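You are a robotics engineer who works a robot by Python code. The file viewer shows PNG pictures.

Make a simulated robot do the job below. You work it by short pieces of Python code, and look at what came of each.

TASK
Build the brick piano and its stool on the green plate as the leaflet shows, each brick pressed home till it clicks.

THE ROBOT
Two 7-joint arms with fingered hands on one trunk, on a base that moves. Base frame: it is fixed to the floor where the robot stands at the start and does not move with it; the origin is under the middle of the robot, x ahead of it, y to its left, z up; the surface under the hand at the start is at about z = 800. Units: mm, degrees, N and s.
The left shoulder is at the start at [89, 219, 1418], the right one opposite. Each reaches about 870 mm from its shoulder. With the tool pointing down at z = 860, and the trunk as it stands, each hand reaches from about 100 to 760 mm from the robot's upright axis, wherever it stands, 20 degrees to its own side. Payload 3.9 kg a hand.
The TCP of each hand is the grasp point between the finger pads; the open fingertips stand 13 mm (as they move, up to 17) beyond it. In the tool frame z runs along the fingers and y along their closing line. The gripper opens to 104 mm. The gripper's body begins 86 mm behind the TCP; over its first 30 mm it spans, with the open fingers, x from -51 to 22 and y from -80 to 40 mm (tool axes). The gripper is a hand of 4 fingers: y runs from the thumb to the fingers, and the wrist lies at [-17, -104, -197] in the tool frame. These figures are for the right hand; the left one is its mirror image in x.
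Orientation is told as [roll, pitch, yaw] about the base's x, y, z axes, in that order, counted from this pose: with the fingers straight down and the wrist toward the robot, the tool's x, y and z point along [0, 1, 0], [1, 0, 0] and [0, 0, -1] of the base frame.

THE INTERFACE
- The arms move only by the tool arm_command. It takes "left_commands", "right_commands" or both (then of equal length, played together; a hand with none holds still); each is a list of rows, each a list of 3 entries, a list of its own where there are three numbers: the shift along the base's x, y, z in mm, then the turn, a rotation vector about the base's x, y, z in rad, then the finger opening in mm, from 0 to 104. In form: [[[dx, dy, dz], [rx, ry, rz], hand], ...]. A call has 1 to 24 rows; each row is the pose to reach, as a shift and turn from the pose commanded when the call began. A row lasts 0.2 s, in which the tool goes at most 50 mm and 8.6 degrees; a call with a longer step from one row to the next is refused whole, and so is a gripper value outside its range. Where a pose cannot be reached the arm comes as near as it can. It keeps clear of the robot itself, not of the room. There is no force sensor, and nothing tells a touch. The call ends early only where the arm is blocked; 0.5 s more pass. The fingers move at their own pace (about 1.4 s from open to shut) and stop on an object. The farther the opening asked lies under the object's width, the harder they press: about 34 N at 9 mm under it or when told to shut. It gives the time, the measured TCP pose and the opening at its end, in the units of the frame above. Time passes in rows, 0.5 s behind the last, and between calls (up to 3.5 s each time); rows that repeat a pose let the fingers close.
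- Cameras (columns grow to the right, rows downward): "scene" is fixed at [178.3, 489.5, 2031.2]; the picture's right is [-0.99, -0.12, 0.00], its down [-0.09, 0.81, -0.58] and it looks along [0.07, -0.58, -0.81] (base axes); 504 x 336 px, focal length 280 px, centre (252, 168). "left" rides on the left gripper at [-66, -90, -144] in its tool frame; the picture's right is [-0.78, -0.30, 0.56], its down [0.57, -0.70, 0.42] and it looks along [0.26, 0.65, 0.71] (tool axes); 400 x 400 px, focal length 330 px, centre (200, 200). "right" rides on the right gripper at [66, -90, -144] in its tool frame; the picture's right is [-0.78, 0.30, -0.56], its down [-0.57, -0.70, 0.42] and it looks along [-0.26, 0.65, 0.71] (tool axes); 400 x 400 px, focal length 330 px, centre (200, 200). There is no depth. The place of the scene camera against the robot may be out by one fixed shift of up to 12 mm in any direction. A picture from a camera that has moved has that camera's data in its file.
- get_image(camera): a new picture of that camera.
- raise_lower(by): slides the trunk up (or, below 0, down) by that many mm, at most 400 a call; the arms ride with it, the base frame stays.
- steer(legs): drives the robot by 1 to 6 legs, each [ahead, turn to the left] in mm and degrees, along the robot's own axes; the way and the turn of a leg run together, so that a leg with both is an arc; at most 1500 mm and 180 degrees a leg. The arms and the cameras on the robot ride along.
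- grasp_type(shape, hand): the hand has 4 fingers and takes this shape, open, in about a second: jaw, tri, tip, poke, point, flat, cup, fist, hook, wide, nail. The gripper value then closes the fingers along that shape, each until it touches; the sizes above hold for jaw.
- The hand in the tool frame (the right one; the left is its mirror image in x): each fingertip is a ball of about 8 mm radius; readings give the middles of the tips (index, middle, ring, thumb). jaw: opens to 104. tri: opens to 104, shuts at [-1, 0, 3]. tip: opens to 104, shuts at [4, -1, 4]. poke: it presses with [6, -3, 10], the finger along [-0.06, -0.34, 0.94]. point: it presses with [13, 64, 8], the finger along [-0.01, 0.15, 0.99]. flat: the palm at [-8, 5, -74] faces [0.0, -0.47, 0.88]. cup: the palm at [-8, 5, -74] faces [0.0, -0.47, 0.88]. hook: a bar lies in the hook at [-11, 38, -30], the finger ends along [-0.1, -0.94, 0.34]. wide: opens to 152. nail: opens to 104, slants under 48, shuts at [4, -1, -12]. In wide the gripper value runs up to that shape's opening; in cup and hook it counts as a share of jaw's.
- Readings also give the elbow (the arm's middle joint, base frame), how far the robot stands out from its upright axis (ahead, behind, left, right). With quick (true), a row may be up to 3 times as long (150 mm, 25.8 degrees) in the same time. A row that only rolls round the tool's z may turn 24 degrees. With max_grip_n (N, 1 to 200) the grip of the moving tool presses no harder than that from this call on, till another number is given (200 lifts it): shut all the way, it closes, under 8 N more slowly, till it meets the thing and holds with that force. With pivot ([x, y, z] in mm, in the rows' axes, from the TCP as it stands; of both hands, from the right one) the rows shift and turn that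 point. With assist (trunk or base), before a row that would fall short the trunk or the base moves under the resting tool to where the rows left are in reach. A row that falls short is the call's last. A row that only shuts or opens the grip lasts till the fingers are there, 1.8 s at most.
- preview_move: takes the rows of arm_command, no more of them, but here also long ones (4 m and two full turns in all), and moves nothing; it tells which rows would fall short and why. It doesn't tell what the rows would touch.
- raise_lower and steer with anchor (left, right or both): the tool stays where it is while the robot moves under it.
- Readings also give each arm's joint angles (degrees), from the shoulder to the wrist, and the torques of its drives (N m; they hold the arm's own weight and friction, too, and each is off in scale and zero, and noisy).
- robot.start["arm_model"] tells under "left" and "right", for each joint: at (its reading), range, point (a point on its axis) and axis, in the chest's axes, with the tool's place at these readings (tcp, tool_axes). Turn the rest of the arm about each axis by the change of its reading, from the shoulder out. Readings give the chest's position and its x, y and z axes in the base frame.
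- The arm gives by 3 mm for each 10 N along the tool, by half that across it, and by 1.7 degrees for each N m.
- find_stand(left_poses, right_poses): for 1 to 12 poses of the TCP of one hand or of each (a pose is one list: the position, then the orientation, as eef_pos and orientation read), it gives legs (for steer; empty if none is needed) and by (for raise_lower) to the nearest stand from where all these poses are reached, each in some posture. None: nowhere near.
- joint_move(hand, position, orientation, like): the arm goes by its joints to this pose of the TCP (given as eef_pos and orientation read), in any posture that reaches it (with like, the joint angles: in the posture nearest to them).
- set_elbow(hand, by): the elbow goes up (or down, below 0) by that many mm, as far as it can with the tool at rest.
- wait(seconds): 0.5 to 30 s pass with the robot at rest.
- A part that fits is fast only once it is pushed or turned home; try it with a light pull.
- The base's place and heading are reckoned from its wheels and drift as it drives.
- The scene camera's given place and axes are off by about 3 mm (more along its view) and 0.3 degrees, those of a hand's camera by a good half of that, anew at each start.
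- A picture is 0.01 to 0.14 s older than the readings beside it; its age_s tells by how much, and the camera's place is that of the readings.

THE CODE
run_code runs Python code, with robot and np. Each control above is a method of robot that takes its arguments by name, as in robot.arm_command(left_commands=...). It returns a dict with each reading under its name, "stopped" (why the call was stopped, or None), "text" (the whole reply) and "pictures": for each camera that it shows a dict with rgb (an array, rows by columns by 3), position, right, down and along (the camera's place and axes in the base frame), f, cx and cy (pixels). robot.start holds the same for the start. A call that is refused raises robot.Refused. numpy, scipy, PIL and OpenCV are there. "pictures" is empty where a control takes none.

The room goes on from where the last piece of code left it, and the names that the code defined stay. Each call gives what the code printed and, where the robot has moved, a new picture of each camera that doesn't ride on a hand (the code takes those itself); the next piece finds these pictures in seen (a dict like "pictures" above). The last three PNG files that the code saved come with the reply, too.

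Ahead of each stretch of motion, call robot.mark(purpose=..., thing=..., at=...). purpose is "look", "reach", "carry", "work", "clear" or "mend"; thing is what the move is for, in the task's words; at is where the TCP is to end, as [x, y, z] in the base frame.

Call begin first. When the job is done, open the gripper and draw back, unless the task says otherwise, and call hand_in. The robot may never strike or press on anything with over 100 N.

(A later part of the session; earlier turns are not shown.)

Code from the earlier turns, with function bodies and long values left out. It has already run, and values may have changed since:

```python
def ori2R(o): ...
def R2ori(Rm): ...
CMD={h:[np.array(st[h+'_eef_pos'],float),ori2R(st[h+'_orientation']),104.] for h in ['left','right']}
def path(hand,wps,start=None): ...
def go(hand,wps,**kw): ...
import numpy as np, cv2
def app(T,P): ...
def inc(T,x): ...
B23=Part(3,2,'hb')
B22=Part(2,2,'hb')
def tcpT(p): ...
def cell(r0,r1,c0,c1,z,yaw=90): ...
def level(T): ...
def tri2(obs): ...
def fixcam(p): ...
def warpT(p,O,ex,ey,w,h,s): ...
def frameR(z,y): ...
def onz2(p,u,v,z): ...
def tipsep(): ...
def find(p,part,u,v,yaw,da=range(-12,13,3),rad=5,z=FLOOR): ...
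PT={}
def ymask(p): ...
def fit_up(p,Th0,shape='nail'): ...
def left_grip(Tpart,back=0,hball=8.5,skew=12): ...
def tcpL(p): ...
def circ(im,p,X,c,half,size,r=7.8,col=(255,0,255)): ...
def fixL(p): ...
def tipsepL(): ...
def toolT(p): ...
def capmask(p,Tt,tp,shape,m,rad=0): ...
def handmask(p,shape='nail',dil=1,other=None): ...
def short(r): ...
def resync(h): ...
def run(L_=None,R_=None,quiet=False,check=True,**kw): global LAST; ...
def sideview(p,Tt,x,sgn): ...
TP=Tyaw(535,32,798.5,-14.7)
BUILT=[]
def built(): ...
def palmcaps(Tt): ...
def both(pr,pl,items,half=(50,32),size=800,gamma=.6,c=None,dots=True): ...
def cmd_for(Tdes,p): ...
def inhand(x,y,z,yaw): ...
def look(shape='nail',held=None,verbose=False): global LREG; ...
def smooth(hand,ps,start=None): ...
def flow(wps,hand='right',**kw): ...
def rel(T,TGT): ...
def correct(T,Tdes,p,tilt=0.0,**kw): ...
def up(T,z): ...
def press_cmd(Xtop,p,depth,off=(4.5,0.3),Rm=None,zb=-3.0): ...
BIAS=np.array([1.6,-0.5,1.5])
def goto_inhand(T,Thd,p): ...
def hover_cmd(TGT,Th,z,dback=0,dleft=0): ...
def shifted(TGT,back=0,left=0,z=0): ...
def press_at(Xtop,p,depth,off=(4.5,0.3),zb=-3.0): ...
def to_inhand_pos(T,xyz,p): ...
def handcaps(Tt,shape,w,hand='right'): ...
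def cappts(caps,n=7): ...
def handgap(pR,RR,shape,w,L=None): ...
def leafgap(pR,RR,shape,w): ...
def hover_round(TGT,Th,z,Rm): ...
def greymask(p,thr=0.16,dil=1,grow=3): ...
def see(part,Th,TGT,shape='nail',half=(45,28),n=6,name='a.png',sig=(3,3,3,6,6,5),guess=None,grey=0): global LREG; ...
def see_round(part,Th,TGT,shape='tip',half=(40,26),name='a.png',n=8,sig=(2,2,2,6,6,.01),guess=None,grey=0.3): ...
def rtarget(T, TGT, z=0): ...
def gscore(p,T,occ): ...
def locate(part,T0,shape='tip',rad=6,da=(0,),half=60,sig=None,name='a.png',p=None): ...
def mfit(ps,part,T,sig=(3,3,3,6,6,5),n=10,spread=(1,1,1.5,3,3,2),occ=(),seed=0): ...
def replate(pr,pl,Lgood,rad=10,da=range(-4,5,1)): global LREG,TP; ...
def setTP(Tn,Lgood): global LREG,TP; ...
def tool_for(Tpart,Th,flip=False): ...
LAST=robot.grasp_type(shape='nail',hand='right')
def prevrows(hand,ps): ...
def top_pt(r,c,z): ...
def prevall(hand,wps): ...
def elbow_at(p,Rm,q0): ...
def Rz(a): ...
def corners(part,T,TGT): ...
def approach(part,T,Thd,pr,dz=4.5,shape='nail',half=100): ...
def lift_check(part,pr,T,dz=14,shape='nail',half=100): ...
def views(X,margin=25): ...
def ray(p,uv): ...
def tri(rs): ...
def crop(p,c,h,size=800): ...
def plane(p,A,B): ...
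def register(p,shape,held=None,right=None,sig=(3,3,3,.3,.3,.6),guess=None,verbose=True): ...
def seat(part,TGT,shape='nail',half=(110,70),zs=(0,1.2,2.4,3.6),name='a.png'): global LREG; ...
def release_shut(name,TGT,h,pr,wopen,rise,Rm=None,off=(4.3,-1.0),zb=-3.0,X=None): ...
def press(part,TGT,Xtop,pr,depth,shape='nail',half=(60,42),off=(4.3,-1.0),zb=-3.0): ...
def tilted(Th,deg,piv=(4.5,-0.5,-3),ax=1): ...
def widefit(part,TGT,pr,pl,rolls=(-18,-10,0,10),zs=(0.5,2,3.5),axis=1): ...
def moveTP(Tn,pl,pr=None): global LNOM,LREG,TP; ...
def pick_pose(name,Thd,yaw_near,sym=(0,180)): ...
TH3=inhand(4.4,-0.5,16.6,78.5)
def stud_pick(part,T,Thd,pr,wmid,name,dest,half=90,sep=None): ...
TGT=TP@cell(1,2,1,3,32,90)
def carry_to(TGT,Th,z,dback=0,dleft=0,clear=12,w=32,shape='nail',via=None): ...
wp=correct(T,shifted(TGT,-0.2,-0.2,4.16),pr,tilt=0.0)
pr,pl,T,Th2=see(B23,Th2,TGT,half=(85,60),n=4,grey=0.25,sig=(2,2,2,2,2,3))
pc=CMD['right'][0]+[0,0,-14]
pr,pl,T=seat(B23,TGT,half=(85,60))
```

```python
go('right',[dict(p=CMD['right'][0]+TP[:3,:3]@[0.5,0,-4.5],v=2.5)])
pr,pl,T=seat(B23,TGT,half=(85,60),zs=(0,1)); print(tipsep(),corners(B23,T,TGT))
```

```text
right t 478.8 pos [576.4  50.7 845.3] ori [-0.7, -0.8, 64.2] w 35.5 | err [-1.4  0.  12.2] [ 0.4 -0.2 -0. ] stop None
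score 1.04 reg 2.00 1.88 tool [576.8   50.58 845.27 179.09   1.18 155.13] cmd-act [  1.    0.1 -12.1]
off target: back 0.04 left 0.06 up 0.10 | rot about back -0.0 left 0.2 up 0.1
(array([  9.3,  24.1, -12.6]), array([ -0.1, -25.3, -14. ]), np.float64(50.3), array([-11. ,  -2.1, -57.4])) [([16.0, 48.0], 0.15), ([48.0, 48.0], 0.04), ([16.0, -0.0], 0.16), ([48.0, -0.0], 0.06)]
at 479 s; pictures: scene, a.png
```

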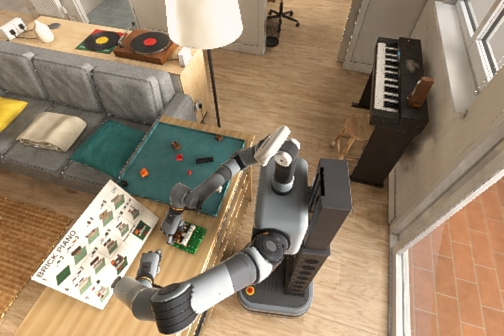

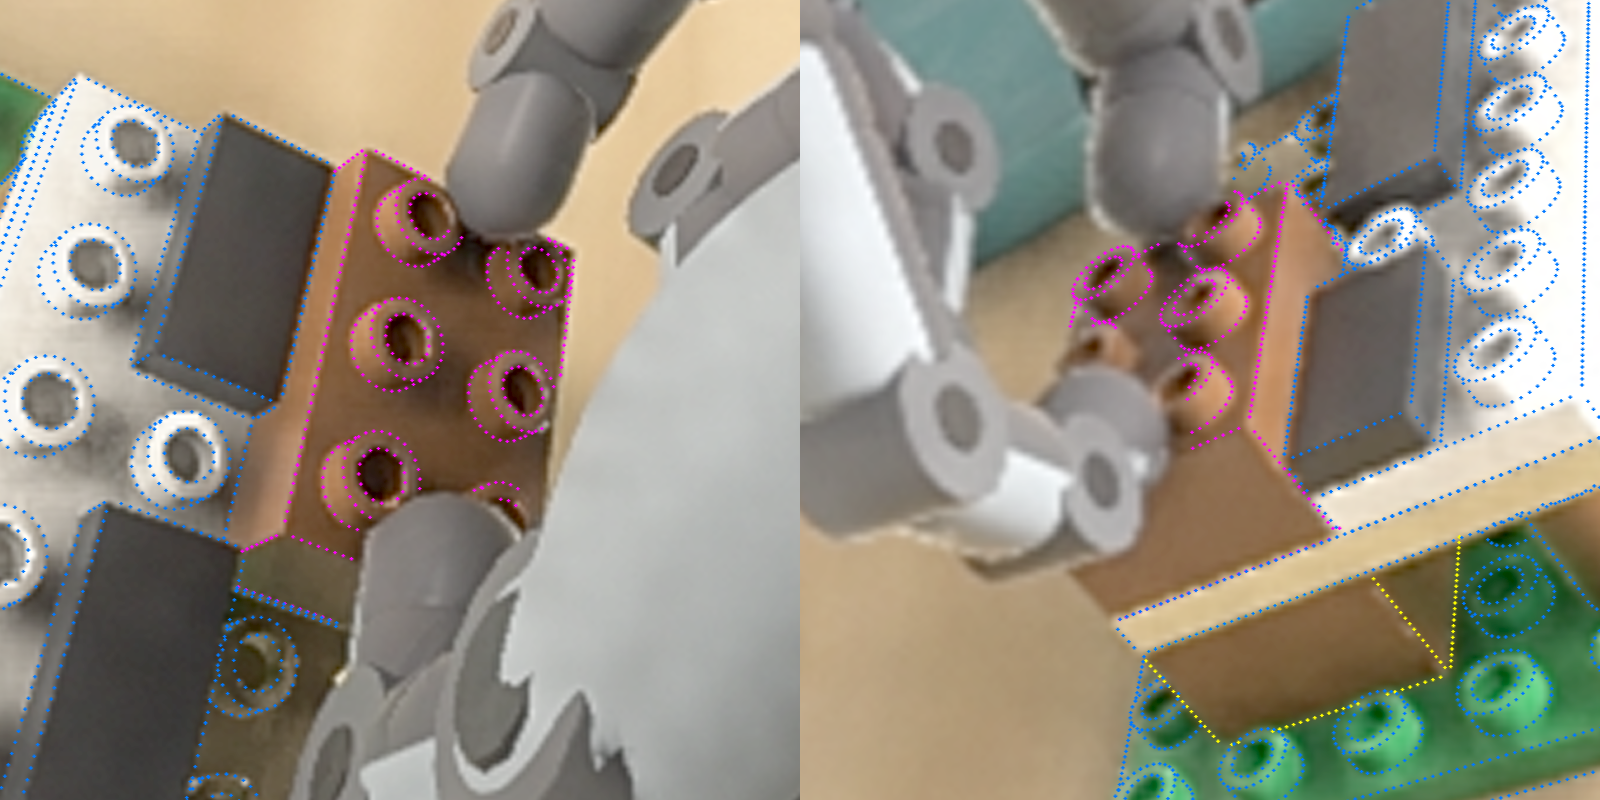

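```python
BUILT.append((B23,cell(1,2,1,3,32,90)))
def let_go(name,pr,w):
    p0=CMD['right'][0].copy(); load=tcpT(pr)[2,3]-p0[2]+1.2
    robot.mark(purpose='clear',thing=name,at=list(p0+[0,0,load+20]))
    go('right',[dict(p=p0+[0,0,load]),dict(w=w)])
let_go('brown 2x3 brick',pr,41)
pg,Rg=pick_pose('b23F',TH3,-55); print(pg,R2ori(Rg)); p0=CMD['right'][0].copy()
wps=[dict(p=p0+[0,0,16],v=16),dict(p=p0+[4,-25,32]),dict(p=pg+[-18,40,52],R=Rg,w=41),dict(p=pg+[0,0,24]+BIAS,v=30)]
print(min(leafgap(p,R_,'nail',41) for p,R_,w in path('right',wps)))
robot.mark(purpose='reach',thing='brown 2x3 brick',at=list(pg))
flow(wps); print(LAST['right_joint angles'])
pr,T=locate(B23,PT['b23F'][1],shape='nail',rad=7,da=range(-4,5,2),half=90)
```

```text
right t 480.3 pos [575.4  50.3 847.9] ori [-0.7, -0.2, 64.4] w 40.3 | err [-2.4 -0.4  1.4] [-0.1  0.   0.2] stop None
[ 732.60107669 -481.55964787  822.59999274] [ -0.00004895   0.00001324 -55.63692911]
61.7
right t 484.8 pos [ 732.9 -483.1  849.3] ori [0.0, 0.2, -55.4] w 41.4 | err [-1.3 -1.   1.2] [0.2 0.1 0.2] stop None
[25.4, 37.9, -9.6, 79.2, 7.8, -82.7, 62.9]
fit [ 732.52 -479.56  806.07    0.      0.    -44.34] sd [0.07 0.33 0.54 0.01 0.01 0.25] n 553 inl 0.90
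score 0.58 in hand [  1.59  -2.89  42.44 179.99   0.22  78.87] (array([  9.9,  26.8, -12. ]), array([  0.8, -29.5, -12.7]), np.float64(57.0), array([-11. ,  -3.6, -45. ]))
at 485 s; pictures: scene, a.png
```

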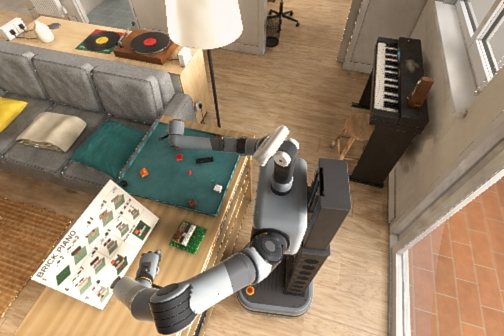

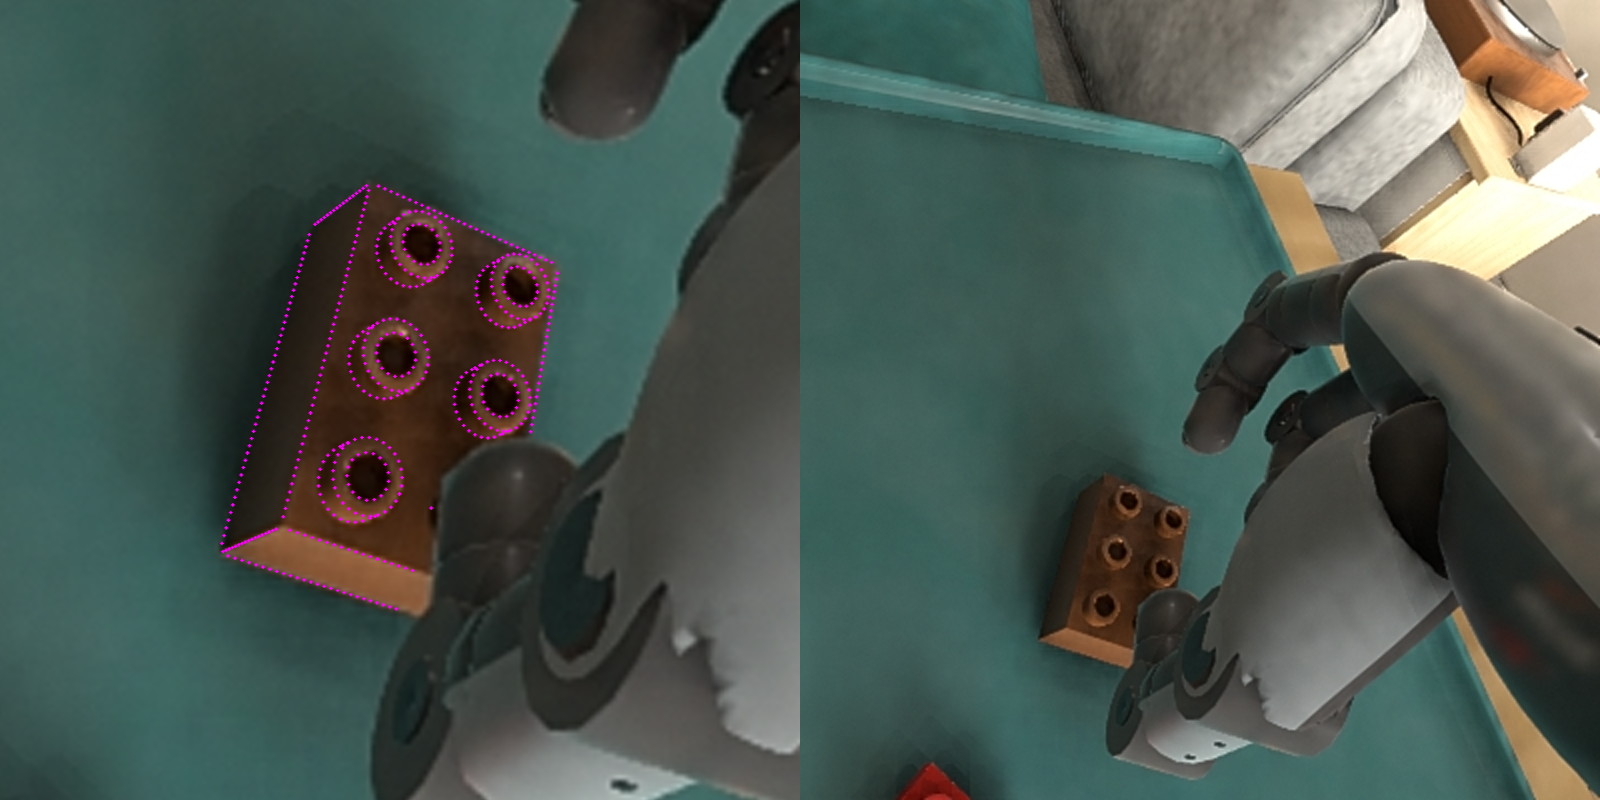

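```python
TGT=TP@cell(1,2,4,6,32,90)
pr,T,Th=stud_pick(B23,T,TH3,pr,37.5,'brown 2x3 brick',TGT,sep=49)
```

```text
right t 487.9 pos [ 729.  -482.5  826.1] ori [-0.1, 0.1, -55.9] w 41.4 | err [-1.4 -1.  -0.2] [0.2 0.3 0.1] stop None
fit [ 732.99 -480.    805.77    0.      0.    -44.39] sd [0.07 0.34 0.47 0.01 0.01 0.24] n 571 inl 0.86
score 0.54 in hand [  3.73  -0.4   19.13 179.99   0.15  78.55] (array([  9.9,  26.8, -12. ]), array([  0.8, -29.5, -12.7]), np.float64(57.0), array([-11. ,  -3.6, -45. ]))
right t 491.0 pos [ 729.4 -481.   824.1] ori [-0.1, 0.1, -55.9] w 31.4 | err [-0.5  1.   0.6] [0.2 0.3 0.1] stop None
fit [ 733.38 -479.63  805.28    0.35    0.38  -44.11] sd [0.16 0.42 0.51 0.46 0.48 0.28] n 504 inl 0.89
score 0.54 in hand [   3.64   -0.24   17.45 -179.66   -0.1    78.28] (array([  9.5,  22.6, -10.7]), array([ -0.3, -24.6, -14. ]), np.float64(48.3), array([-11.1,  -3.5, -55. ]))
right t 492.1 pos [ 728.3 -482.7  836.8] ori [0.0, 0.1, -55.9] w 31.4 | err [-1.6 -0.7  1.3] [0.2 0.2 0.1] stop None
fit [ 732.04 -478.65  818.04    0.98    0.28  -45.33] sd [0.16 0.44 0.54 0.46 0.47 0.28] n 508 inl 0.88
score 0.59 in hand [   4.2    -0.31   17.58 -179.13   -0.11   79.34] (array([  9.5,  22.6, -10.7]), array([  1.2, -25.8, -13.2]), np.float64(49.2), array([-10.9,  -3.4, -53.6]))
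at 492 s; pictures: scene, a.png
```

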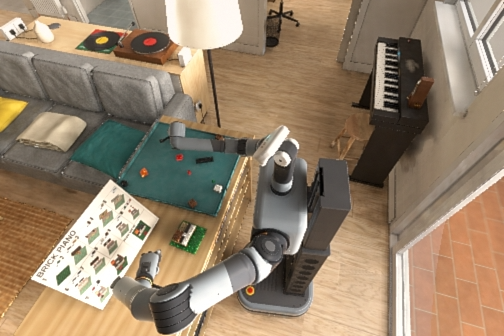

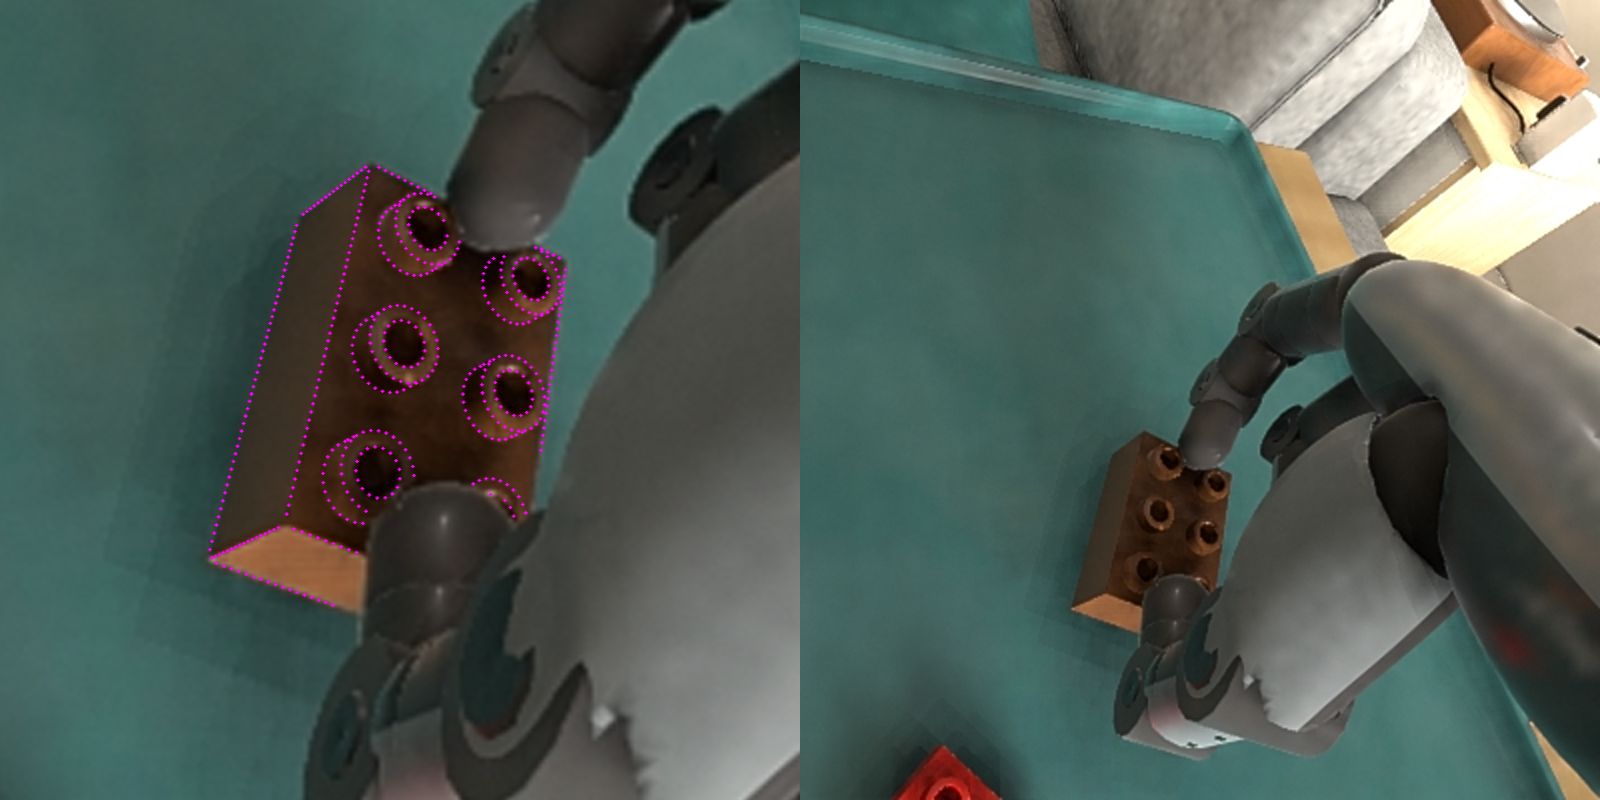

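```python
carry_to(TGT,Th,15,dback=2.5,dleft=-4.5)
pr,pl,T,Th2=see(B23,Th,TGT,half=(85,55),n=5,grey=0.25,sig=(2,2,2,2,2,3))
```

```text
rows 21 hand gap 78.8 leaf gap 83.6 [-0.8 -0.3 65.5]
right t 498.9 pos [564.8  -2.2 864. ] ori [-1.1, -0.3, 65.3] w 31.5 | err [-2.9 -1.7 -0.6] [-0.1 -0.3 -0.2] stop None
(array([  9.5,  22.6, -10.7]), array([  1.7, -24.9, -12.3]), np.float64(48.2), array([-11.5,  -2.2, -56.2])) [25.1, 34.2, -41.5, 123.5, 46.1, -74.2, -1.9]
score 1.00 fit [561.9    0.19 846.32   5.35   0.36  76.76] sd [0.16 0.17 0.17 0.4  0.37 0.25] n 814 inl 0.73
in hand [   6.51   -0.89   17.15 -172.99   -0.65   79.03] cmd-act [-0.   1.1  1. ]
off target: back 1.59 left -5.44 up 15.82 | rot about back -0.4 left 5.3 up 0.5
at 501 s; pictures: scene, a.png
```

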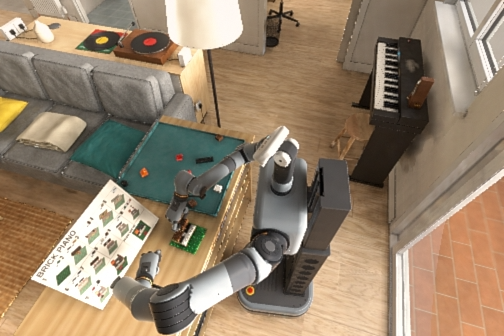

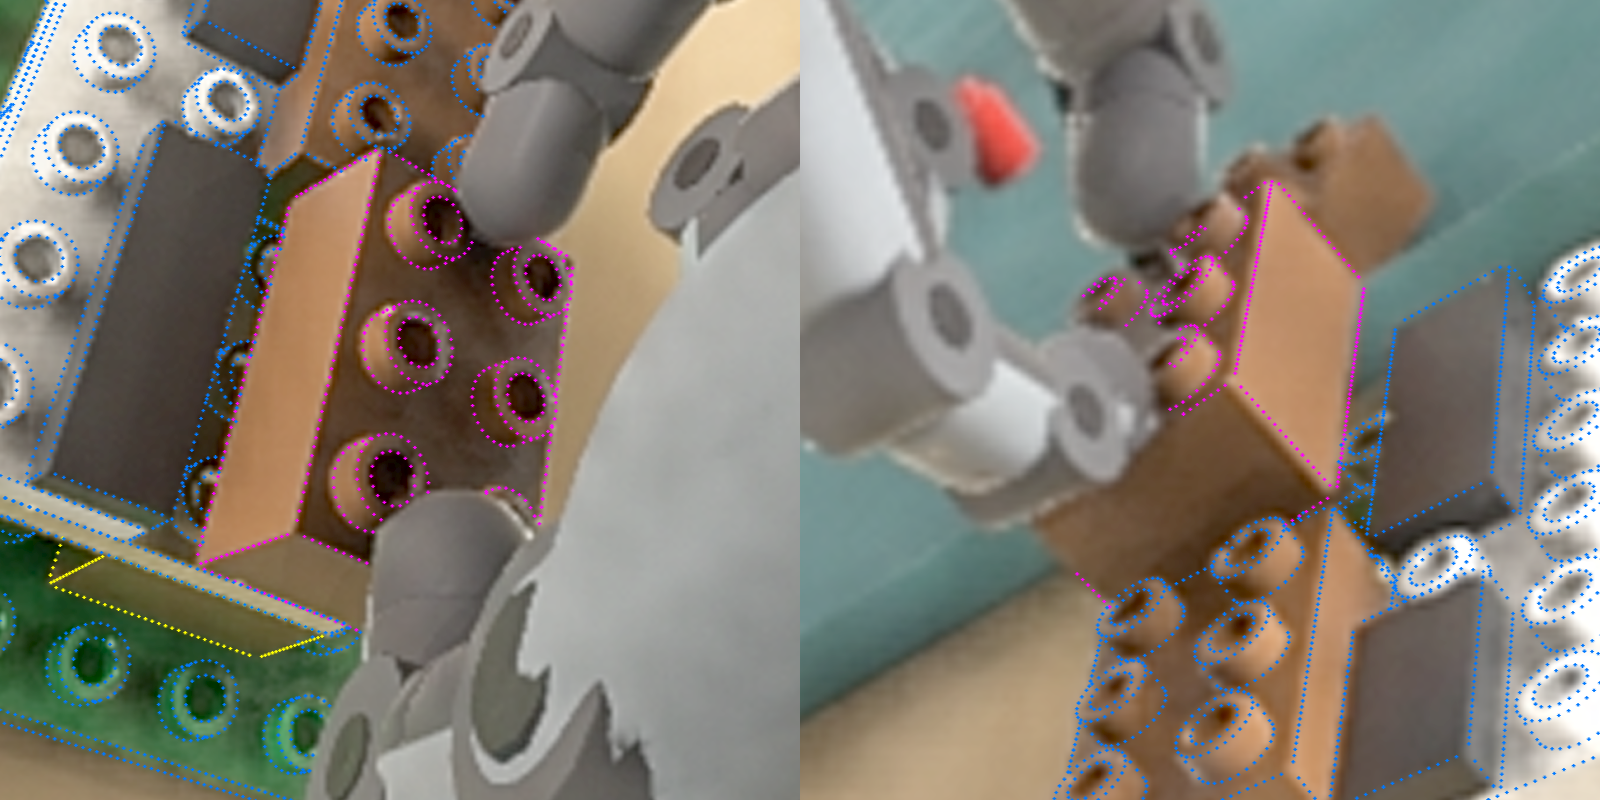

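```python
w1=correct(T,shifted(TGT,1.8,-2.5,13),pr,tilt=0.95,n=2); w2=correct(T,shifted(TGT,1.2,-1.3,6.0),pr,tilt=0.95,v=4)
go('right',[w1,w2]); print(tipsep())
pr,pl,T,Th2=see(B23,Th2,TGT,half=(85,55),n=5,grey=0.25,sig=(2,2,2,4,4,3))
```

```text
right t 504.2 pos [566.9   2.4 854.9] ori [-5.8, -1.6, 65.0] w 31.5 | err [ 0.2 -1.4 -0.4] [-0.  -0.  -0.1] stop None
(array([  9.5,  22.6, -10.7]), array([  1.7, -24.9, -12.3]), np.float64(48.2), array([-11.5,  -2.2, -56.2]))
score 1.06 fit [563.49   4.69 835.88   1.27   0.24  76.22] sd [0.19 0.16 0.15 0.38 0.42 0.27] n 738 inl 0.78
in hand [   6.83   -1.2    16.91 -172.43   -0.89   79.03] cmd-act [-1.6  0.6  1.8]
off target: back 2.07 left -0.70 up 5.38 | rot about back -0.2 left 1.3 up 0.0
at 506 s; pictures: scene, a.png
```

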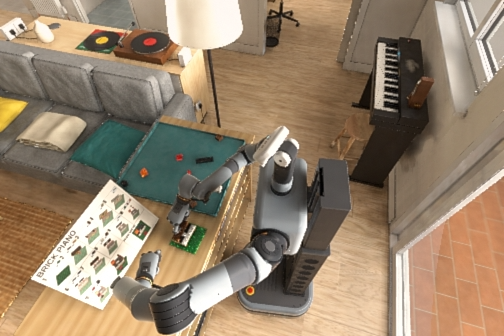

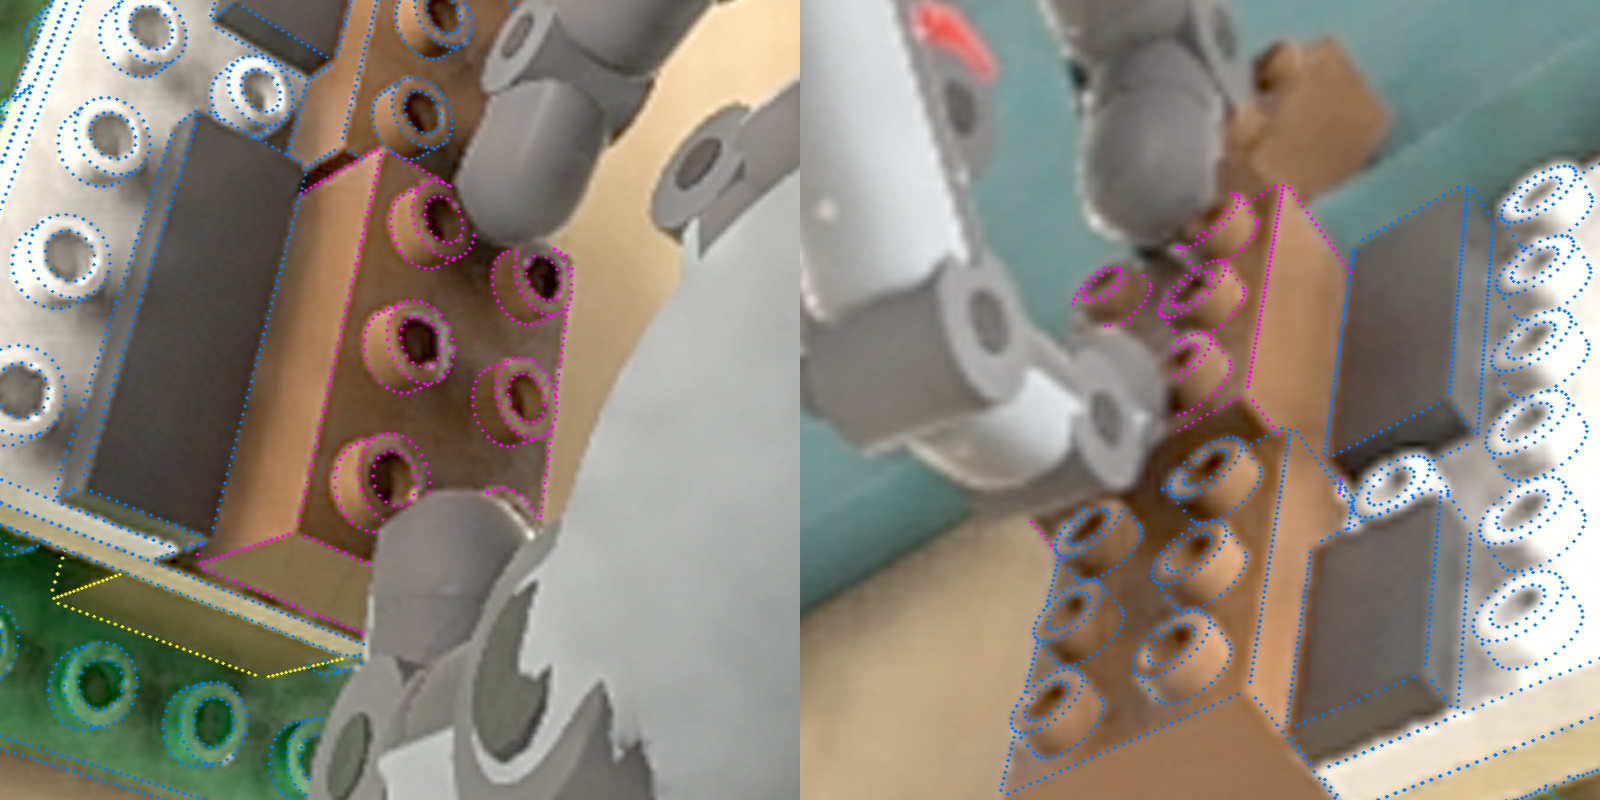

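```python
w1=correct(T,shifted(TGT,0,0,5.0),pr,tilt=0.5); w2=dict(p=w1['p']+[0,0,-1.2])
go('right',[w1,w2]); print(tipsep())
pr,pl,T,Th2=see(B23,Th2,TGT,half=(85,55),n=4,grey=0.25,sig=(2,2,2,4,4,3))
```

```text
right t 509.1 pos [564.1   4.7 852.3] ori [-6.4, -1.4, 64.9] w 31.5 | err [-0.6 -0.3 -1.5] [-0.4  0.1 -0.2] stop None
(array([  9.5,  22.6, -10.7]), array([  1.7, -24.9, -12.3]), np.float64(48.2), array([-11.5,  -2.2, -56.2]))
score 1.05 fit [561.58   5.89 834.41   0.61   0.65  76.31] sd [0.2  0.17 0.16 0.41 0.44 0.3 ] n 712 inl 0.79
in hand [   6.8    -1.18   16.99 -172.44   -0.95   79.07] cmd-act [-1.5  0.4  1.6]
off target: back -0.07 left 0.02 up 3.91 | rot about back -0.6 left 0.6 up 0.1
at 511 s; pictures: scene, a.png
```

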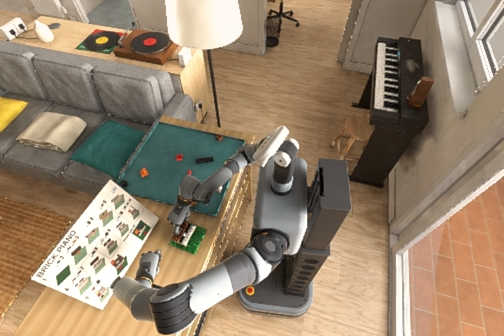

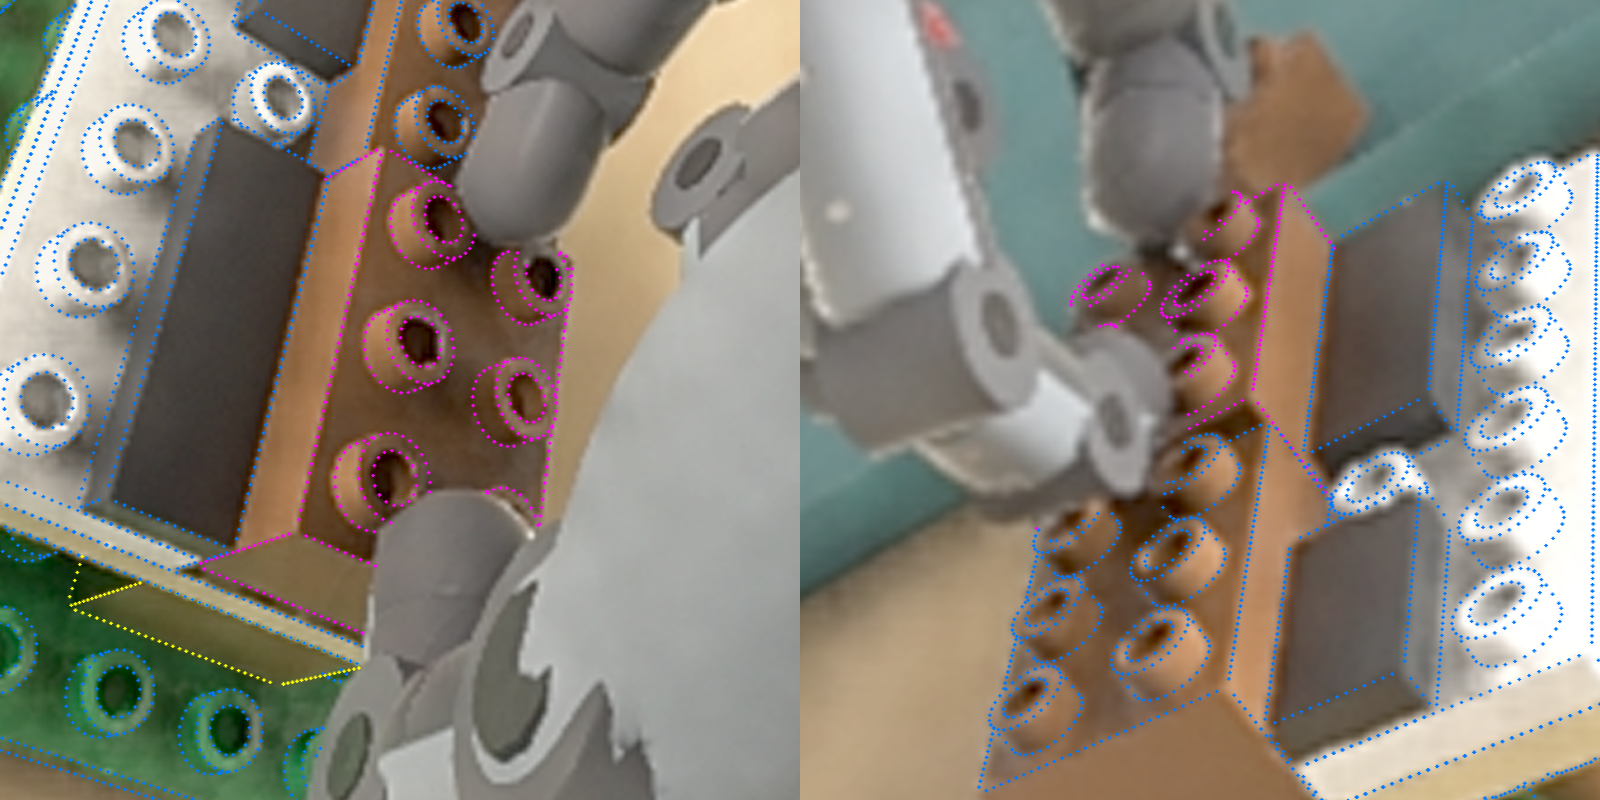

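```python
go('right',[dict(p=CMD['right'][0]+[0,0,-2.2])])
pr['cmd'][0]=pr['cmd'][0]
Xtop=app(TGT,[0,0,23.3])+TP[:3,:3]@[0,-1.5,0]
release_shut('brown 2x3 brick',TGT,23.3,pr,37,14,Rm=ori2R([0,0,62]),X=Xtop)
pr,pl,T=seat(B23,TGT,half=(85,55),zs=(3.3,))
```

```text
right t 513.6 pos [565.1   6.1 852.2] ori [-6.4, -1.5, 64.9] w 31.6 | err [0.4 1.1 0.6] [-0.3  0.1 -0.2] stop None
right t 515.2 pos [563.    4.4 864.3] ori [-6.3, -1.3, 64.9] w 37.8 | err [-1.7 -0.6 -1.3] [-0.5  0.3 -0.2] stop None
right t 516.4 pos [562.4   3.3 865.4] ori [-0.1, 0.2, 62.2] w 16.3 | err [-1.7 -0.4 -1.2] [-0.2  0.   0.2] stop None
score 1.09 reg 2.11 1.93 tool [ 565.04    3.67  864.9  -179.89    0.22  152.77] cmd-act [-1.   0.   1.7]
off target: back 0.04 left -0.02 up 3.40 | rot about back -0.4 left 0.6 up 0.1
at 517 s; pictures: scene, a.png
```

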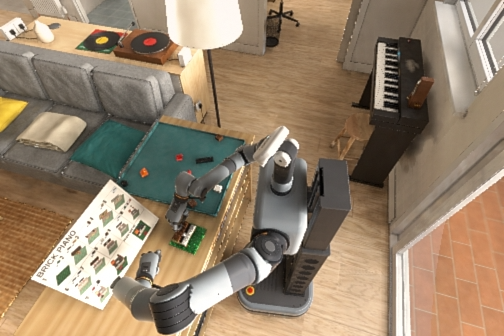

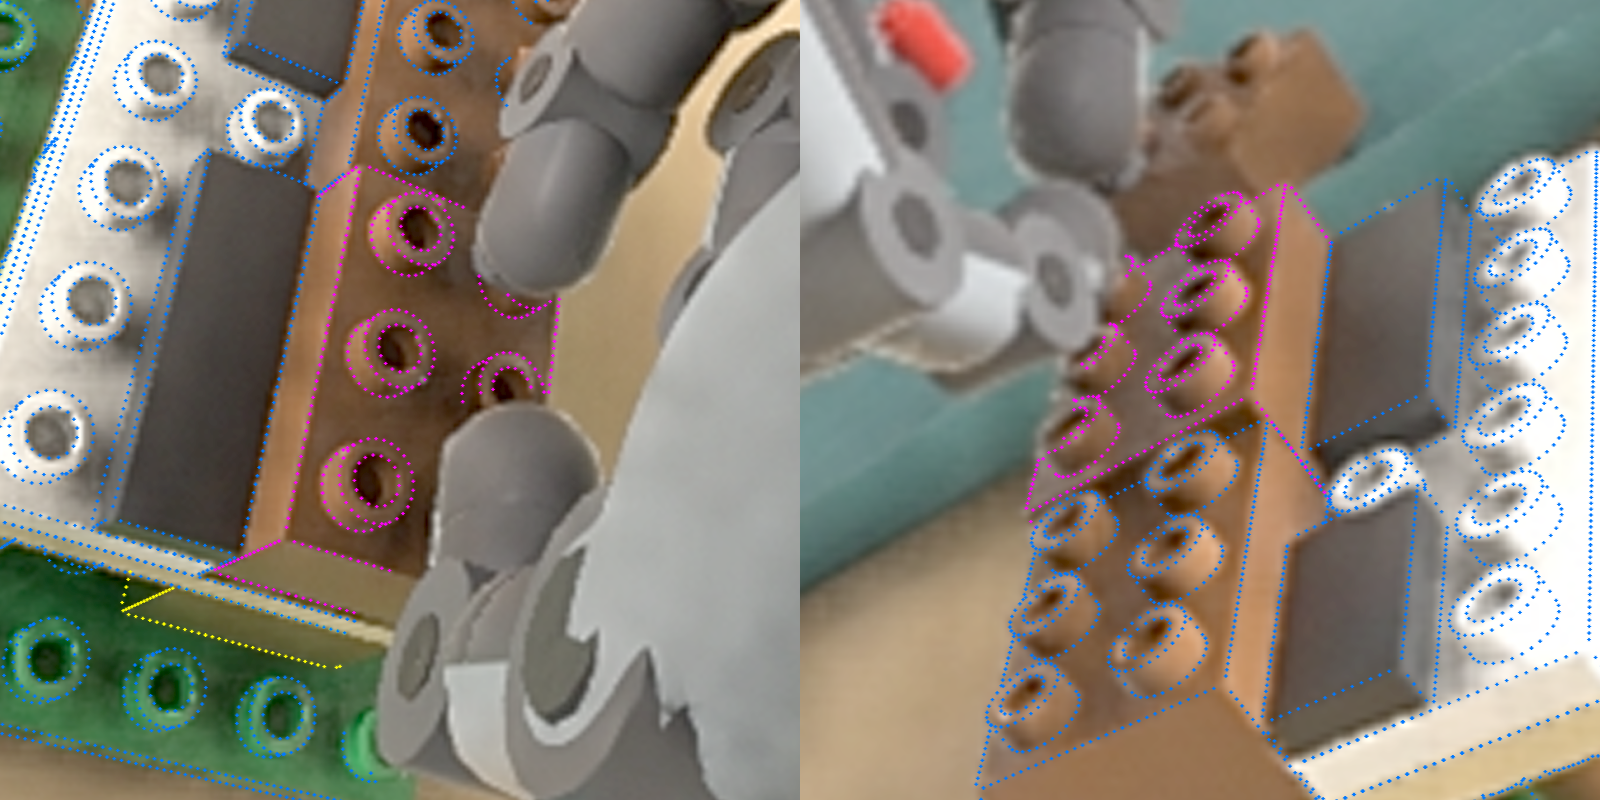

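```python
pr,pl,T=press(B23,TGT,Xtop,pr,16,half=(85,55),off=(4.8,-0.6))
```

```text
right t 520.3 pos [564.6   4.2 848.3] ori [-0.1, -0.7, 62.1] w 0.1 | err [-0.3  1.4 11.8] [ 0.6 -0.4  0.1] stop None
score 1.04 reg 2.08 1.95 tool [566.63   3.52 847.59 179.13   0.43 152.73] cmd-act [ -1.7  -0.7 -11.1]
off target: back -0.14 left 0.01 up 0.22 | rot about back 0.3 left 0.3 up 0.2
(array([  6.8,   0.4, -13.8]), array([ -0.9,  -6.2, -15.9]), np.float64(10.4), array([-11.2,  -2.4, -57.3])) [([16.0, 0.0], 0.44), ([48.0, 0.0], 0.28), ([16.0, -48.0], 0.15), ([48.0, -48.0], -0.0)]
at 521 s; pictures: scene, a.png
```

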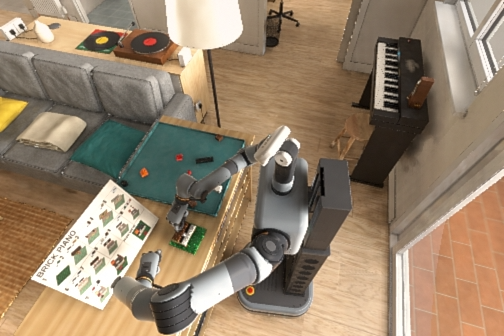

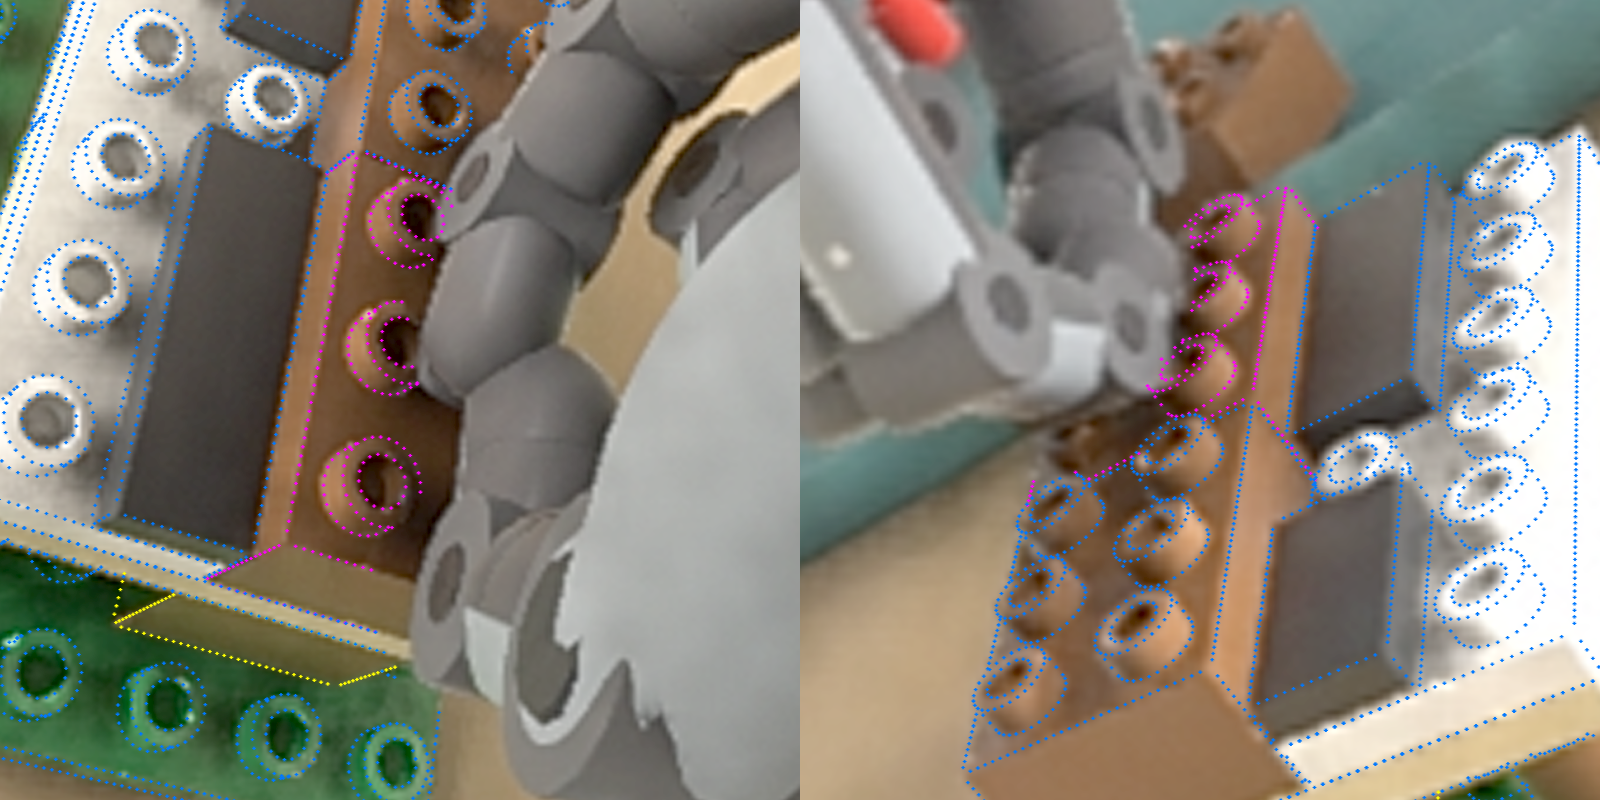

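```python
BUILT.append((B23,cell(1,2,4,6,32,90)))
TH2=inhand(3.9,-1.2,16.5,72.5)
pg,Rg=pick_pose('b22L',TH2,40,sym=(0,90,180,270)); print(pg,R2ori(Rg)); p0=CMD['right'][0].copy()
wps=[dict(p=p0+[0,0,24],v=24),dict(p=p0+[0,-25,40],w=25),dict(p=pg+[0,30,46],R=Rg),dict(p=pg+[0,0,24]+BIAS,v=30)]
robot.mark(purpose='reach',thing='brown 2x2 brick',at=list(pg))
flow(wps); print(LAST['right_joint angles'])
pr,T=locate(B22,PT['b22L'][1],shape='nail',rad=7,da=range(-4,5,2),half=75)
```

```text
[ 556.9077802  -131.97531932  821.88995433] [ 0.00956421  0.00669584 34.28844412]
right t 522.7 pos [ 558.1 -132.7  847.9] ori [-0.1, 0.1, 34.2] w 24.7 | err [-0.4 -0.2  0.5] [-0.1  0.  -0.1] stop None
[3.5, 42.7, -28.6, 134.0, 30.6, -72.7, 16.3]
fit [ 553.99 -128.4   804.96    0.01    0.     51.66] sd [0.42 0.09 0.71 0.01 0.01 0.42] n 417 inl 0.83
score 0.60 in hand [   5.67   -0.56   41.95 -179.89    0.11   72.49] (array([  8. ,  19.3, -12.4]), array([  1.1, -22.1, -12.9]), np.float64(42.0), array([-11.4,  -3.2, -46.3]))
at 523 s; pictures: scene, a.png
```

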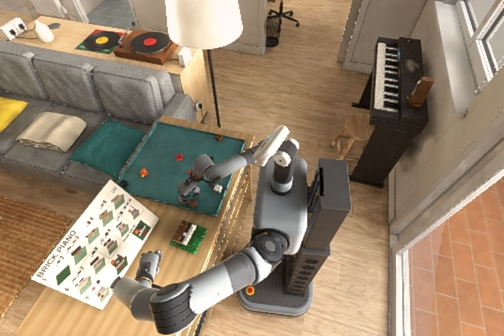

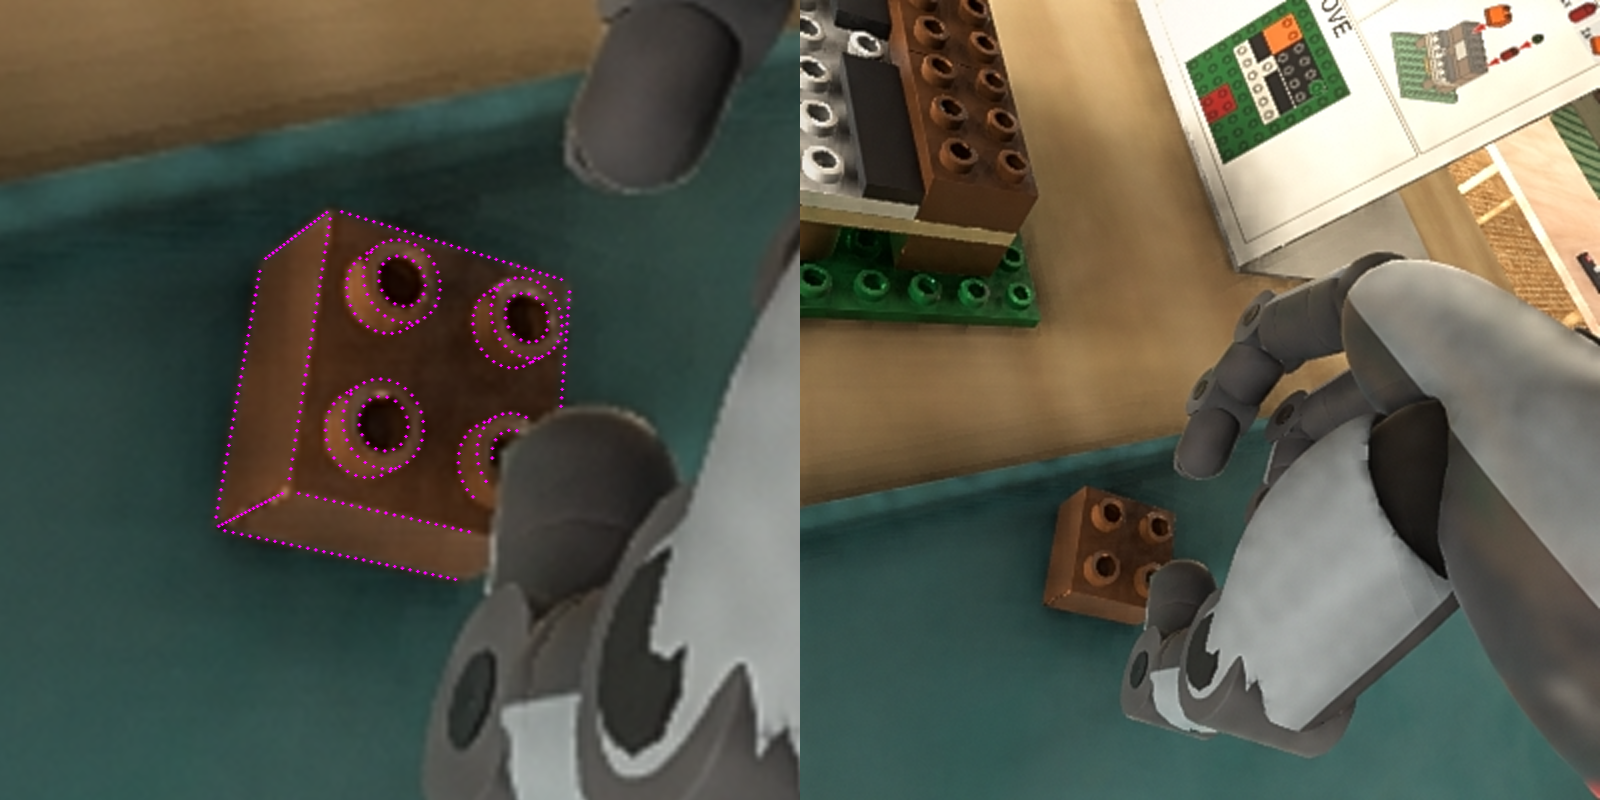

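```python
TGT=TP@cell(1,2,5,6,51.2,90)
pr,T,Th=stud_pick(B22,T,TH2,pr,21.5,'brown 2x2 brick',TGT,sep=32,half=75)
```

```text
right t 525.6 pos [ 558.3 -132.3  825.3] ori [-0.1, 0.1, 34.2] w 24.7 | err [ 0.3 -1.5 -0.6] [-0.3  0.  -0.1] stop None
fit [ 554.9  -129.26  804.65    0.01    0.     51.84] sd [0.42 0.08 0.59 0.01 0.01 0.43] n 409 inl 0.83
score 0.58 in hand [   5.46   -1.13   19.09 -179.91    0.06   72.33] (array([  8. ,  19.3, -12.4]), array([  1.1, -22.1, -12.9]), np.float64(42.0), array([-11.4,  -3.2, -46.3]))
right t 528.1 pos [ 557.7 -130.4  824. ] ori [-0.1, 0.1, 34.2] w 16.1 | err [ 0.5 -0.9  0.9] [-0.3  0.  -0.1] stop None
fit [ 554.77 -129.03  805.19    0.74    0.08   51.72] sd [0.51 0.21 0.68 0.6  0.58 0.52] n 324 inl 0.86
score 0.58 in hand [   3.13   -0.53   17.28 -179.19    0.05   72.48] (array([  7.2,  14.1, -11.8]), array([  0.1, -18.2, -12.5]), np.float64(33.1), array([-10.8,  -3.5, -51.9]))
right t 529.1 pos [ 554.9 -130.2  834.7] ori [-0.1, 0.1, 34.2] w 15.3 | err [-2.3 -0.7 -0.4] [-0.3  0.  -0.1] stop None
fit [ 551.97 -128.08  816.32    0.59   -0.24   51.41] sd [0.53 0.2  0.68 0.59 0.62 0.5 ] n 332 inl 0.88
score 0.59 in hand [   3.38   -0.56   17.31 -179.35    0.38   72.66] (array([  7.2,  14.1, -11.8]), array([  0.1, -18.2, -12.5]), np.float64(33.1), array([-10.7,  -2.4, -53.6]))
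at 529 s; pictures: scene, a.png
```

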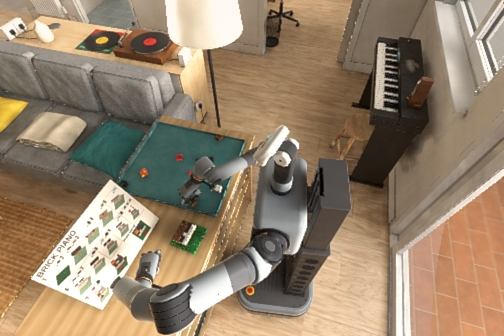

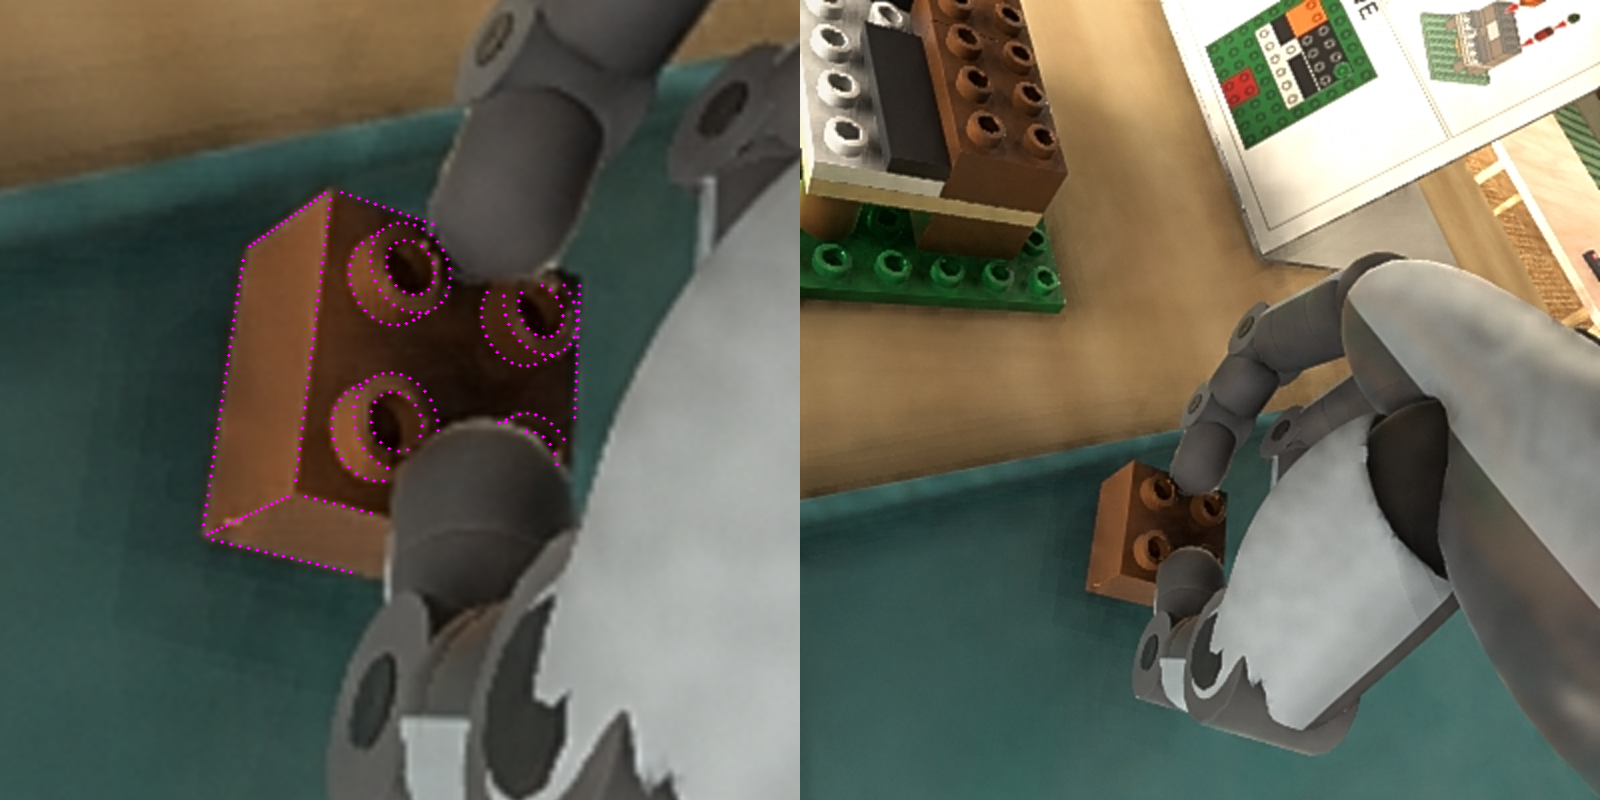

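```python
B2=np.array([-0.3,0.4,1.5])
carry_to(TGT,Th,10,clear=8,w=16)
pr,pl,T,Th2=see(B22,Th,TGT,half=(70,48),n=5,grey=0.25,sig=(2,2,2,4,4,3))
```

```text
rows 9 hand gap 87.0 leaf gap 121.3 [-0.7  0.2 58.9]
right t 533.7 pos [561.3  -2.4 878.6] ori [-0.6, 0.5, 58.8] w 14.3 | err [-1.2  0.2  0. ] [-0.2  0.3 -0.1] stop None
(array([  8.9,  14.3, -11.4]), array([  0.3, -17.2, -13.2]), np.float64(32.7), array([-11. ,  -2.3, -56.5])) [24.6, 33.7, -41.6, 126.4, 41.3, -77.3, 6.4]
reg left [np.float64(0.77), np.float64(1.07), np.float64(0.79), np.float64(0.69), np.float64(0.82), np.float64(0.94), np.float64(0.94)] [535.57  36.44 794.53  -0.52   0.45 -15.  ]
score 0.90 fit [557.34  -1.23 864.16   2.42  -0.4   77.77] sd [0.22 0.26 0.22 0.64 0.57 0.46] n 516 inl 0.66
in hand [   6.31   -3.13   13.36 -176.61    0.81   71.85] cmd-act [-1.7 -1.   0.9]
off target: back -2.49 left 0.08 up 14.46 | rot about back 0.4 left 2.4 up 1.6
at 536 s; pictures: scene, a.png
```

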